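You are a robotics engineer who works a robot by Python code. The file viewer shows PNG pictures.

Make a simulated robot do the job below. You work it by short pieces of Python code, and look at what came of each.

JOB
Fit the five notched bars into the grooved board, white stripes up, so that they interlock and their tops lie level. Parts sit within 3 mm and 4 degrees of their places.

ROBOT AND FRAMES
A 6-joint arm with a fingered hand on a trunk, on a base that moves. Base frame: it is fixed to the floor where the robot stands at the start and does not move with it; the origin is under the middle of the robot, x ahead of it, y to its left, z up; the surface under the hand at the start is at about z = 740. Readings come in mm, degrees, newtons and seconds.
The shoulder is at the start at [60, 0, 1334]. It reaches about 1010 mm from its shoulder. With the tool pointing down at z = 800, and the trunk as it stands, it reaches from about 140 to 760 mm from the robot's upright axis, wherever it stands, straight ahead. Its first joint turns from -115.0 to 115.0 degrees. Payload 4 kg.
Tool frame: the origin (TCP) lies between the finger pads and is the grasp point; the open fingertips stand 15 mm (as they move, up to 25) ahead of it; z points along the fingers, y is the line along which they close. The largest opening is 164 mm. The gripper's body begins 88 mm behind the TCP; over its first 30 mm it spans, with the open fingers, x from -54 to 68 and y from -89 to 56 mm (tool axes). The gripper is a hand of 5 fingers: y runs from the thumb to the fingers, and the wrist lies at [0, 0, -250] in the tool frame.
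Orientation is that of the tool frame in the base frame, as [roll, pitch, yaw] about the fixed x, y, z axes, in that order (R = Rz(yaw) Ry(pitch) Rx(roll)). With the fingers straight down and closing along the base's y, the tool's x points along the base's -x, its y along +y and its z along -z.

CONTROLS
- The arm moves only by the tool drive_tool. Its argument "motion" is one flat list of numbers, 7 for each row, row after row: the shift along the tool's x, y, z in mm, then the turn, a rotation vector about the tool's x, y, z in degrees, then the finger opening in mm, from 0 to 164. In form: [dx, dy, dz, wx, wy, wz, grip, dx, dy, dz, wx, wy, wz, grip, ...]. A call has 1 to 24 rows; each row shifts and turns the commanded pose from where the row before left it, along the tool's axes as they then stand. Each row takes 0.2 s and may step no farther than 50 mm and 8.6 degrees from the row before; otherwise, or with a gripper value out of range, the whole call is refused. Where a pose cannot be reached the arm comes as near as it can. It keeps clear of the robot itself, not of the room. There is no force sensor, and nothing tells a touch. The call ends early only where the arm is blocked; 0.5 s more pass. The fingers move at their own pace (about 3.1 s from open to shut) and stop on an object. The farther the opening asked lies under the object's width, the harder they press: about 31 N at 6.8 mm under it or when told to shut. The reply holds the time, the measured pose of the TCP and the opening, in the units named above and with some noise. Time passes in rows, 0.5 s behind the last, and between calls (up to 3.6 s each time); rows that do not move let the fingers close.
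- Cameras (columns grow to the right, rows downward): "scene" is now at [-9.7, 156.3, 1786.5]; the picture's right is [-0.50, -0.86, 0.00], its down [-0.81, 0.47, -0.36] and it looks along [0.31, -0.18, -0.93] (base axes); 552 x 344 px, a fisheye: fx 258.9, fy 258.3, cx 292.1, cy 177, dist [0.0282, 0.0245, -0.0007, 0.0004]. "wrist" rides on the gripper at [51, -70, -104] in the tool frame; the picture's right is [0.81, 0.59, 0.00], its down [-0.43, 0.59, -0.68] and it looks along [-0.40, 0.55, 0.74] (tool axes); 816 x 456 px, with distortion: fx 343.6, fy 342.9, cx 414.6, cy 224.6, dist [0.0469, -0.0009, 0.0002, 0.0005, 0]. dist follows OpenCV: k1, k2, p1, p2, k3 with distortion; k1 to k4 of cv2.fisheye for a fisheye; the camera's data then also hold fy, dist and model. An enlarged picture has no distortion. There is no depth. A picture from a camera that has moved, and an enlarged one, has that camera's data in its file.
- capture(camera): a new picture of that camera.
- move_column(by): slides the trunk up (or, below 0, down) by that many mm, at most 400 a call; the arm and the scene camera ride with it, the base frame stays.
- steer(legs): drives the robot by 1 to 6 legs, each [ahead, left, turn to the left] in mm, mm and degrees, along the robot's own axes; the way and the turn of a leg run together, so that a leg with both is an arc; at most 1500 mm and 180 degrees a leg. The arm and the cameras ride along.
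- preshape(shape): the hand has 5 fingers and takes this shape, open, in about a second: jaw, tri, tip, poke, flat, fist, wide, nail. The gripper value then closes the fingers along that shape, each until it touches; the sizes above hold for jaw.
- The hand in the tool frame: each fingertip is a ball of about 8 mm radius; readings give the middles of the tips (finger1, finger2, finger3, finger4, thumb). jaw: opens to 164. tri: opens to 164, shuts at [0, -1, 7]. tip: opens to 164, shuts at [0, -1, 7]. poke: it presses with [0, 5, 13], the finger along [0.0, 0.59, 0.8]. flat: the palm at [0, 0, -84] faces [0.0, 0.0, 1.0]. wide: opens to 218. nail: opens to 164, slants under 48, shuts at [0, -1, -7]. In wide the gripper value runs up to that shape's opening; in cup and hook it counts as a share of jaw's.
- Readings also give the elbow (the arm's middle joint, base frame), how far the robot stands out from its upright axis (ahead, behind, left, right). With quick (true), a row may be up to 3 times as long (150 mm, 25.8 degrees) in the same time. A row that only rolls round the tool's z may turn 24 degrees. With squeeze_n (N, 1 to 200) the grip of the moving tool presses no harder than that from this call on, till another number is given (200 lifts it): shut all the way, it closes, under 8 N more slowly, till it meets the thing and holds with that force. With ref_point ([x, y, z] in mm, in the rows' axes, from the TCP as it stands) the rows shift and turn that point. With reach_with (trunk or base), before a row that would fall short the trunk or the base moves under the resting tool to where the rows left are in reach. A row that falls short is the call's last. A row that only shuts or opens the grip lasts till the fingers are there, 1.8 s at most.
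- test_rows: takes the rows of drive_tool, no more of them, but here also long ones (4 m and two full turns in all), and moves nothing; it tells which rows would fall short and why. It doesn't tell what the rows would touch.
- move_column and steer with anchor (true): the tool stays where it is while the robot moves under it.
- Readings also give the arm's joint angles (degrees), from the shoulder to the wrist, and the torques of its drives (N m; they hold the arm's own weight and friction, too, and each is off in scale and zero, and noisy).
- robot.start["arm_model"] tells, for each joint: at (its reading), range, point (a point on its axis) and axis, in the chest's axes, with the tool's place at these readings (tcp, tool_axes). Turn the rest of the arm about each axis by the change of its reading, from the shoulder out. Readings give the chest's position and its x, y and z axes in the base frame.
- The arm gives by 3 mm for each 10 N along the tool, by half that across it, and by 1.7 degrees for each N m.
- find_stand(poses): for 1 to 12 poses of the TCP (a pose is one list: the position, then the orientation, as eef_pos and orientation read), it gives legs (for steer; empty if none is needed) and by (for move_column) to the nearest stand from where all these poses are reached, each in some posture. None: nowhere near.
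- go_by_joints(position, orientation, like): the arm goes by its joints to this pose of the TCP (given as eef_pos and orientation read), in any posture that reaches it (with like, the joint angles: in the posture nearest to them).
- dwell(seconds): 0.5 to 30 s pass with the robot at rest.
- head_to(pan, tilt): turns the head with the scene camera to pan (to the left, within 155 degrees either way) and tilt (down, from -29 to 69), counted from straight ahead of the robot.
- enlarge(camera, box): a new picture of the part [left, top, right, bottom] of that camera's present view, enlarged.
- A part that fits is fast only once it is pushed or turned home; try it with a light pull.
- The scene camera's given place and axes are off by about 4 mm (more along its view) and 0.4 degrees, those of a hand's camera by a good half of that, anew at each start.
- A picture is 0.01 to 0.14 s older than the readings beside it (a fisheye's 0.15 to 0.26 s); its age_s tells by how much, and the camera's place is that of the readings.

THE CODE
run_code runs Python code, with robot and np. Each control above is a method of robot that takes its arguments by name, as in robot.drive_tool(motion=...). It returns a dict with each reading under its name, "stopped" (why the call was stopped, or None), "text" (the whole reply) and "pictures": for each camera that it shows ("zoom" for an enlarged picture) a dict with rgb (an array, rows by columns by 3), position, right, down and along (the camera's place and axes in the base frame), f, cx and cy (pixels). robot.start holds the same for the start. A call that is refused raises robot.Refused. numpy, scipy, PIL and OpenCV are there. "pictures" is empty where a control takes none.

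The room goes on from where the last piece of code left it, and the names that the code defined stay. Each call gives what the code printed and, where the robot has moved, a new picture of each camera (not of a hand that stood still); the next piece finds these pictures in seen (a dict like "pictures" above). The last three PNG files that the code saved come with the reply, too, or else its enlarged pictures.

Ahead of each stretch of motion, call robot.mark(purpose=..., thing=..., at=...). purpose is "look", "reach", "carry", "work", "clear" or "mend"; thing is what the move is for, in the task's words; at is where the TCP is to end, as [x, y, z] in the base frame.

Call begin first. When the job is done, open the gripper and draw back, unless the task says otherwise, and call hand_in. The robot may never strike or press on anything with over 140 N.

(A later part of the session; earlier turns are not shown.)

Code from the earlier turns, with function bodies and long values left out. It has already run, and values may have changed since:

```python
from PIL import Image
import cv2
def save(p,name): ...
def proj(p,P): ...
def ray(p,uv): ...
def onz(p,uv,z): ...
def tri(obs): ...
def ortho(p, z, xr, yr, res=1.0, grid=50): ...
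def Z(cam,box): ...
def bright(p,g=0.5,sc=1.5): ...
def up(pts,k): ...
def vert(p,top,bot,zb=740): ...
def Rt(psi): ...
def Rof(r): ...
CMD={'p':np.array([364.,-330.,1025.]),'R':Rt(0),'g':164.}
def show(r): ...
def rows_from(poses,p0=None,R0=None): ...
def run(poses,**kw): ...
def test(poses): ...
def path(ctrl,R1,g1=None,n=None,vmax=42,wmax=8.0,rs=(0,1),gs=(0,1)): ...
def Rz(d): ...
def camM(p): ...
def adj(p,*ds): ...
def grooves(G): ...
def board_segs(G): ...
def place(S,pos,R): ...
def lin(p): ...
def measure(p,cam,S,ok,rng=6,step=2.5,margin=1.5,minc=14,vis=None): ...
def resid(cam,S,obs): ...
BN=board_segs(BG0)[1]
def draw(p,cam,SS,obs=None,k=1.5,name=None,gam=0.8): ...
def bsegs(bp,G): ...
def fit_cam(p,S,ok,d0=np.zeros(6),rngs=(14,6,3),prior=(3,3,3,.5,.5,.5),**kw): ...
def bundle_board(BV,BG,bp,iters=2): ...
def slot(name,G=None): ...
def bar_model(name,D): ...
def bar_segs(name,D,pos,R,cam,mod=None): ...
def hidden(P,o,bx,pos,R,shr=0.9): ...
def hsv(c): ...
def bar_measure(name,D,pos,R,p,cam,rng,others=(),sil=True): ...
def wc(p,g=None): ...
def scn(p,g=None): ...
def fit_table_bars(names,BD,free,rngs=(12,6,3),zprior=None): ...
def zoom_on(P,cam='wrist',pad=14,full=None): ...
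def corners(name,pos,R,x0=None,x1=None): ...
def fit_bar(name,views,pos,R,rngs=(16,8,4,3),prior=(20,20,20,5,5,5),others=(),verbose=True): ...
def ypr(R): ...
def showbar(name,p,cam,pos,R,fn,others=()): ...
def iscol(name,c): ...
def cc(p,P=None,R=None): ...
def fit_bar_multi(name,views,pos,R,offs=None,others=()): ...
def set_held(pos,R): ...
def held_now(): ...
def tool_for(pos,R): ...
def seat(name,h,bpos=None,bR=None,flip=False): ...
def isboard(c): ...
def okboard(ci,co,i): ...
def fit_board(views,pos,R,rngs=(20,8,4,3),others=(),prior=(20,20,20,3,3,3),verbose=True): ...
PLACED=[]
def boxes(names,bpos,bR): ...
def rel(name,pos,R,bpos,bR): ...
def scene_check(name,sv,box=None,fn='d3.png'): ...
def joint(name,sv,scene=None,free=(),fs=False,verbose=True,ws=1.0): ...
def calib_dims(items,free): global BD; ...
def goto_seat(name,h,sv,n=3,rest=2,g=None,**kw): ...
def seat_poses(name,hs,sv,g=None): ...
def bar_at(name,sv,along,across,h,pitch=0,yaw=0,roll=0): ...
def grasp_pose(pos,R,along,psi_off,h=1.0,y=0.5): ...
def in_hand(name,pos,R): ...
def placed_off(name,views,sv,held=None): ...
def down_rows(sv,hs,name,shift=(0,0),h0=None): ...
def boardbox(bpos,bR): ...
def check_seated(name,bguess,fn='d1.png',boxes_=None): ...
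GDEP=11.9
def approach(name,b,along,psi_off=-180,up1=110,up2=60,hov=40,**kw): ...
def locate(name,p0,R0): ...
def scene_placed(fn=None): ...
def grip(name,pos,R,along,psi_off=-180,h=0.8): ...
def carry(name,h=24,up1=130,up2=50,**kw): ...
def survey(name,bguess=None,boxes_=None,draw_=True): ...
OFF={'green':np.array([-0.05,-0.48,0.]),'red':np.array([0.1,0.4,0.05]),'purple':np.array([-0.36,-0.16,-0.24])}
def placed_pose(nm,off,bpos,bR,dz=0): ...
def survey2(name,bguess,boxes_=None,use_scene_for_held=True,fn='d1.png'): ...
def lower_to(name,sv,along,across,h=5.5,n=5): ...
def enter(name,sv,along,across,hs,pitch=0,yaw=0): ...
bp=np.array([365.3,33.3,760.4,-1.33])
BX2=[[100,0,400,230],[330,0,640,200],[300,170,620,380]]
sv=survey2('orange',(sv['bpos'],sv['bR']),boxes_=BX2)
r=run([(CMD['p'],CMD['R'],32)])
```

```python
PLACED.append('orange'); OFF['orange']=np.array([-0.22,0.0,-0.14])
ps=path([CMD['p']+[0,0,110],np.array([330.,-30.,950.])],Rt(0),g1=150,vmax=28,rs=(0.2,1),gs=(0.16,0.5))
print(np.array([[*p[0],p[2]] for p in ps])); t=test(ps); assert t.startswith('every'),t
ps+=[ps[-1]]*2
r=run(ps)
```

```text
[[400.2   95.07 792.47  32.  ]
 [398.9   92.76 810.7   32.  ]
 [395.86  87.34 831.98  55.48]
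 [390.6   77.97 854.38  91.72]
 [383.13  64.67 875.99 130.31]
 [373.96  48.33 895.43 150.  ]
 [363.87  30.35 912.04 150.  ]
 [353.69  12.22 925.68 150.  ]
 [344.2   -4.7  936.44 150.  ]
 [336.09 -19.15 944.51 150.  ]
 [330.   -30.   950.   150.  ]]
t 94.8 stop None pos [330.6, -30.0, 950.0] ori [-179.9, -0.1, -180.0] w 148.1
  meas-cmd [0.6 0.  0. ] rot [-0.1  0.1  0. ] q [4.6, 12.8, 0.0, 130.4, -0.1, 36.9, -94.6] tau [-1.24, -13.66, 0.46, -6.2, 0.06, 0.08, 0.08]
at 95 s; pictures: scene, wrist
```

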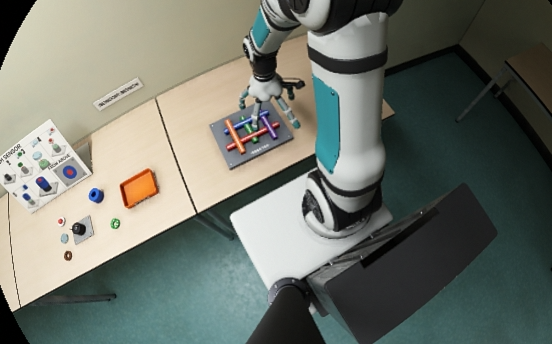

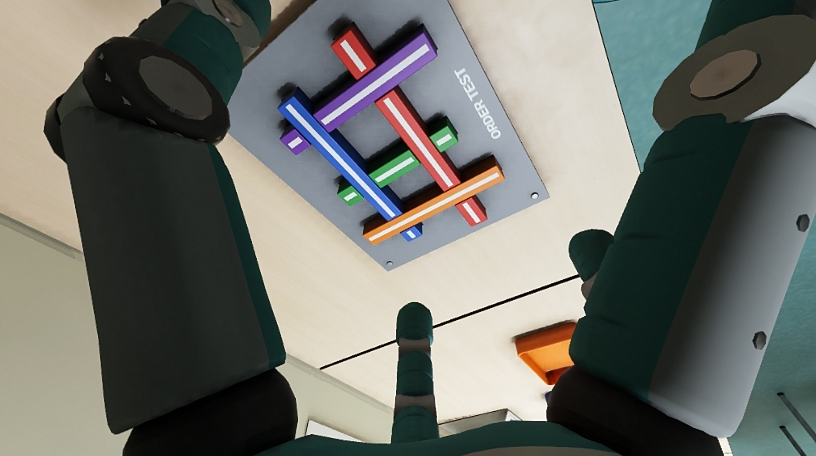

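```python
zs=[Z('wrist',[215,0,565,280]),Z('wrist',[265,10,480,170]),Z('wrist',[320,110,530,260])]
V=[(z,cc(z)) for z in zs]; bpos,bR=bp[:3],Rz(bp[3])
ok0=okboard
def okboard(ci,co,i): return BN[i]=='O' and ok0(ci,co,i)
bpos,bR,_=fit_board(V[:1],bpos,bR,rngs=(12,6,3),others=boxes(PLACED,bpos,bR),prior=(3,3,1,.1,.1,.3)); okboard=ok0
print(bpos,ypr(bR))
for nm in PLACED:
    o2=boxes([n for n in PLACED if n!=nm],bpos,bR)+boardbox(bpos,bR)
    p_,R_=fit_bar(nm,V,*seat(nm,-GDEP,bpos,bR),rngs=(8,4,3),others=o2); rel(nm,p_,R_,bpos,bR)
Image.fromarray(cv2.resize(Z('wrist',[255,10,530,260])['rgb'],None,fx=1.6,fy=1.6,interpolation=cv2.INTER_CUBIC)).save('d1.png')
Image.fromarray(cv2.resize(Z('scene',[205,92,300,175])['rgb'],None,fx=1.8,fy=1.8,interpolation=cv2.INTER_CUBIC)).save('d2.png')
```

```text
board n [107] med 0.07 in 0.96 shift [ 1.32  2.31 -0.47  0.06 -0.04 -0.03]
[366.62  35.61 759.93] [-1.36 -0.04  0.06]
green n [164, 59, 166] med 0.09 in 0.93 shift [-0.34  0.21 -0.19  0.25 -0.34  0.29]
  rel top [ -0.35   0.2  -12.09] ypr [ 0.29 -0.34  0.25] | bottom ends (along,across,up): - [ -0.17   0.   -12.47] + [ -0.17   0.66 -11.7 ]
red n [239, 135, 179] med 0.07 in 0.98 shift [-0.39  0.45 -0.56  0.19 -0.78  0.14]
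  rel top [  0.44   0.4  -12.46] ypr [ 0.14 -0.21 -0.78] | bottom ends (along,across,up): - [  0.55  -0.28 -12.86] + [  0.54   0.26 -12.06]
purple n [182, 178, 59] med 0.08 in 0.92 shift [-0.38  0.23 -0.35 -0.27 -0.28 -0.39]
  rel top [ -0.39   0.22 -12.25] ypr [-0.39 -0.29 -0.26] | bottom ends (along,across,up): - [ -0.24   0.6  -12.64] + [ -0.24  -0.43 -11.86]
blue n [183, 64, 168] med 0.09 in 0.94 shift [-0.61  0.02  0.43 -0.23 -0.58 -0.35]
  rel top [  0.     0.61 -11.47] ypr [-0.35  0.21 -0.59] | bottom ends (along,across,up): - [ -0.11   0.88 -11.11] + [ -0.11  -0.29 -11.82]
orange n [144, 0, 149] med 0.08 in 0.99 shift [-0.62  0.04  0.12  0.29 -0.11 -0.26]
  rel top [ -0.63   0.03 -11.78] ypr [-0.26 -0.1   0.3 ] | bottom ends (along,across,up): - [ -0.57   0.56 -11.92] + [ -0.57  -0.19 -11.63]
at 95 s; pictures: d1.png, d2.png
```

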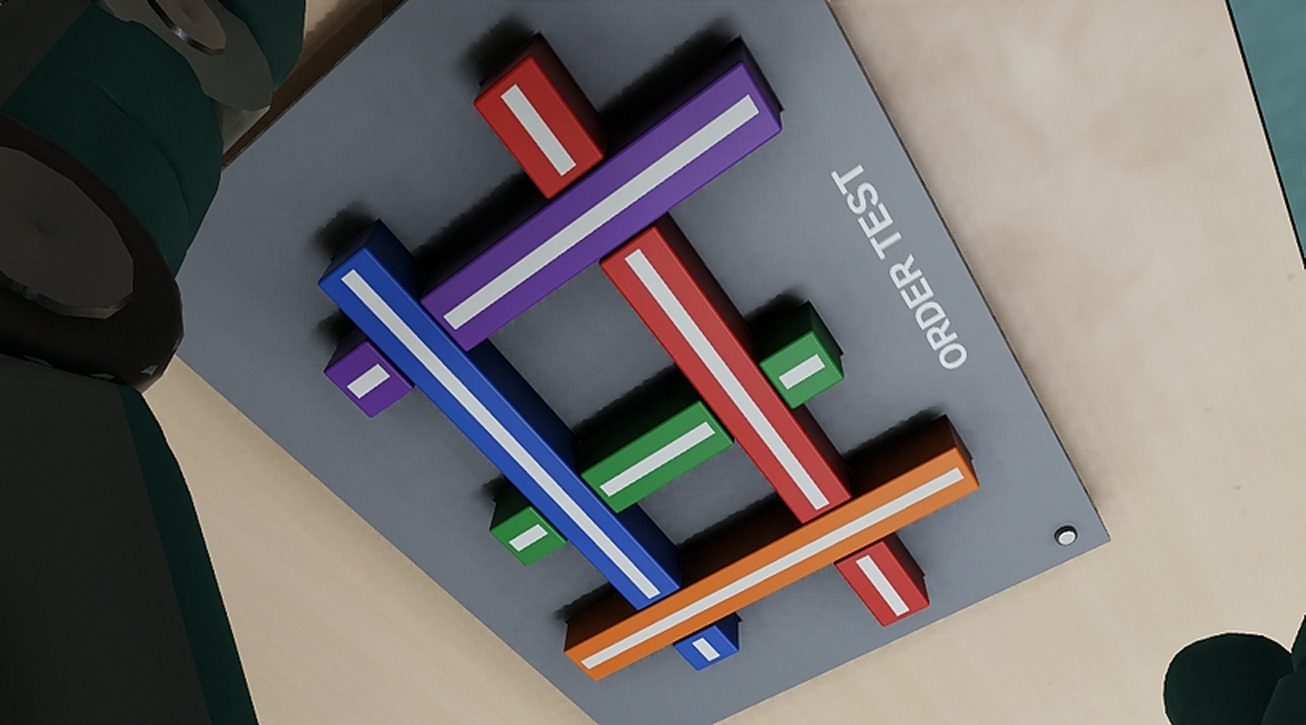

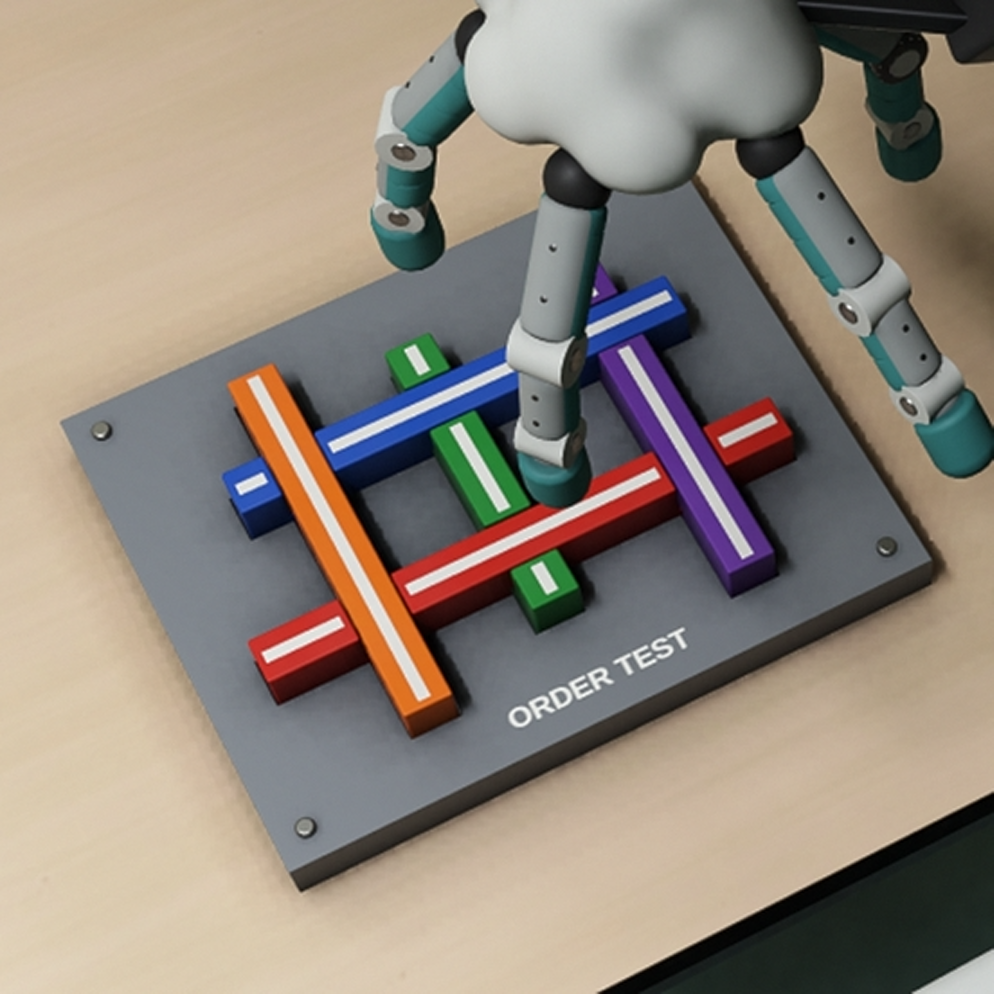

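Request:
hand_in()

```text
Handed in.
```

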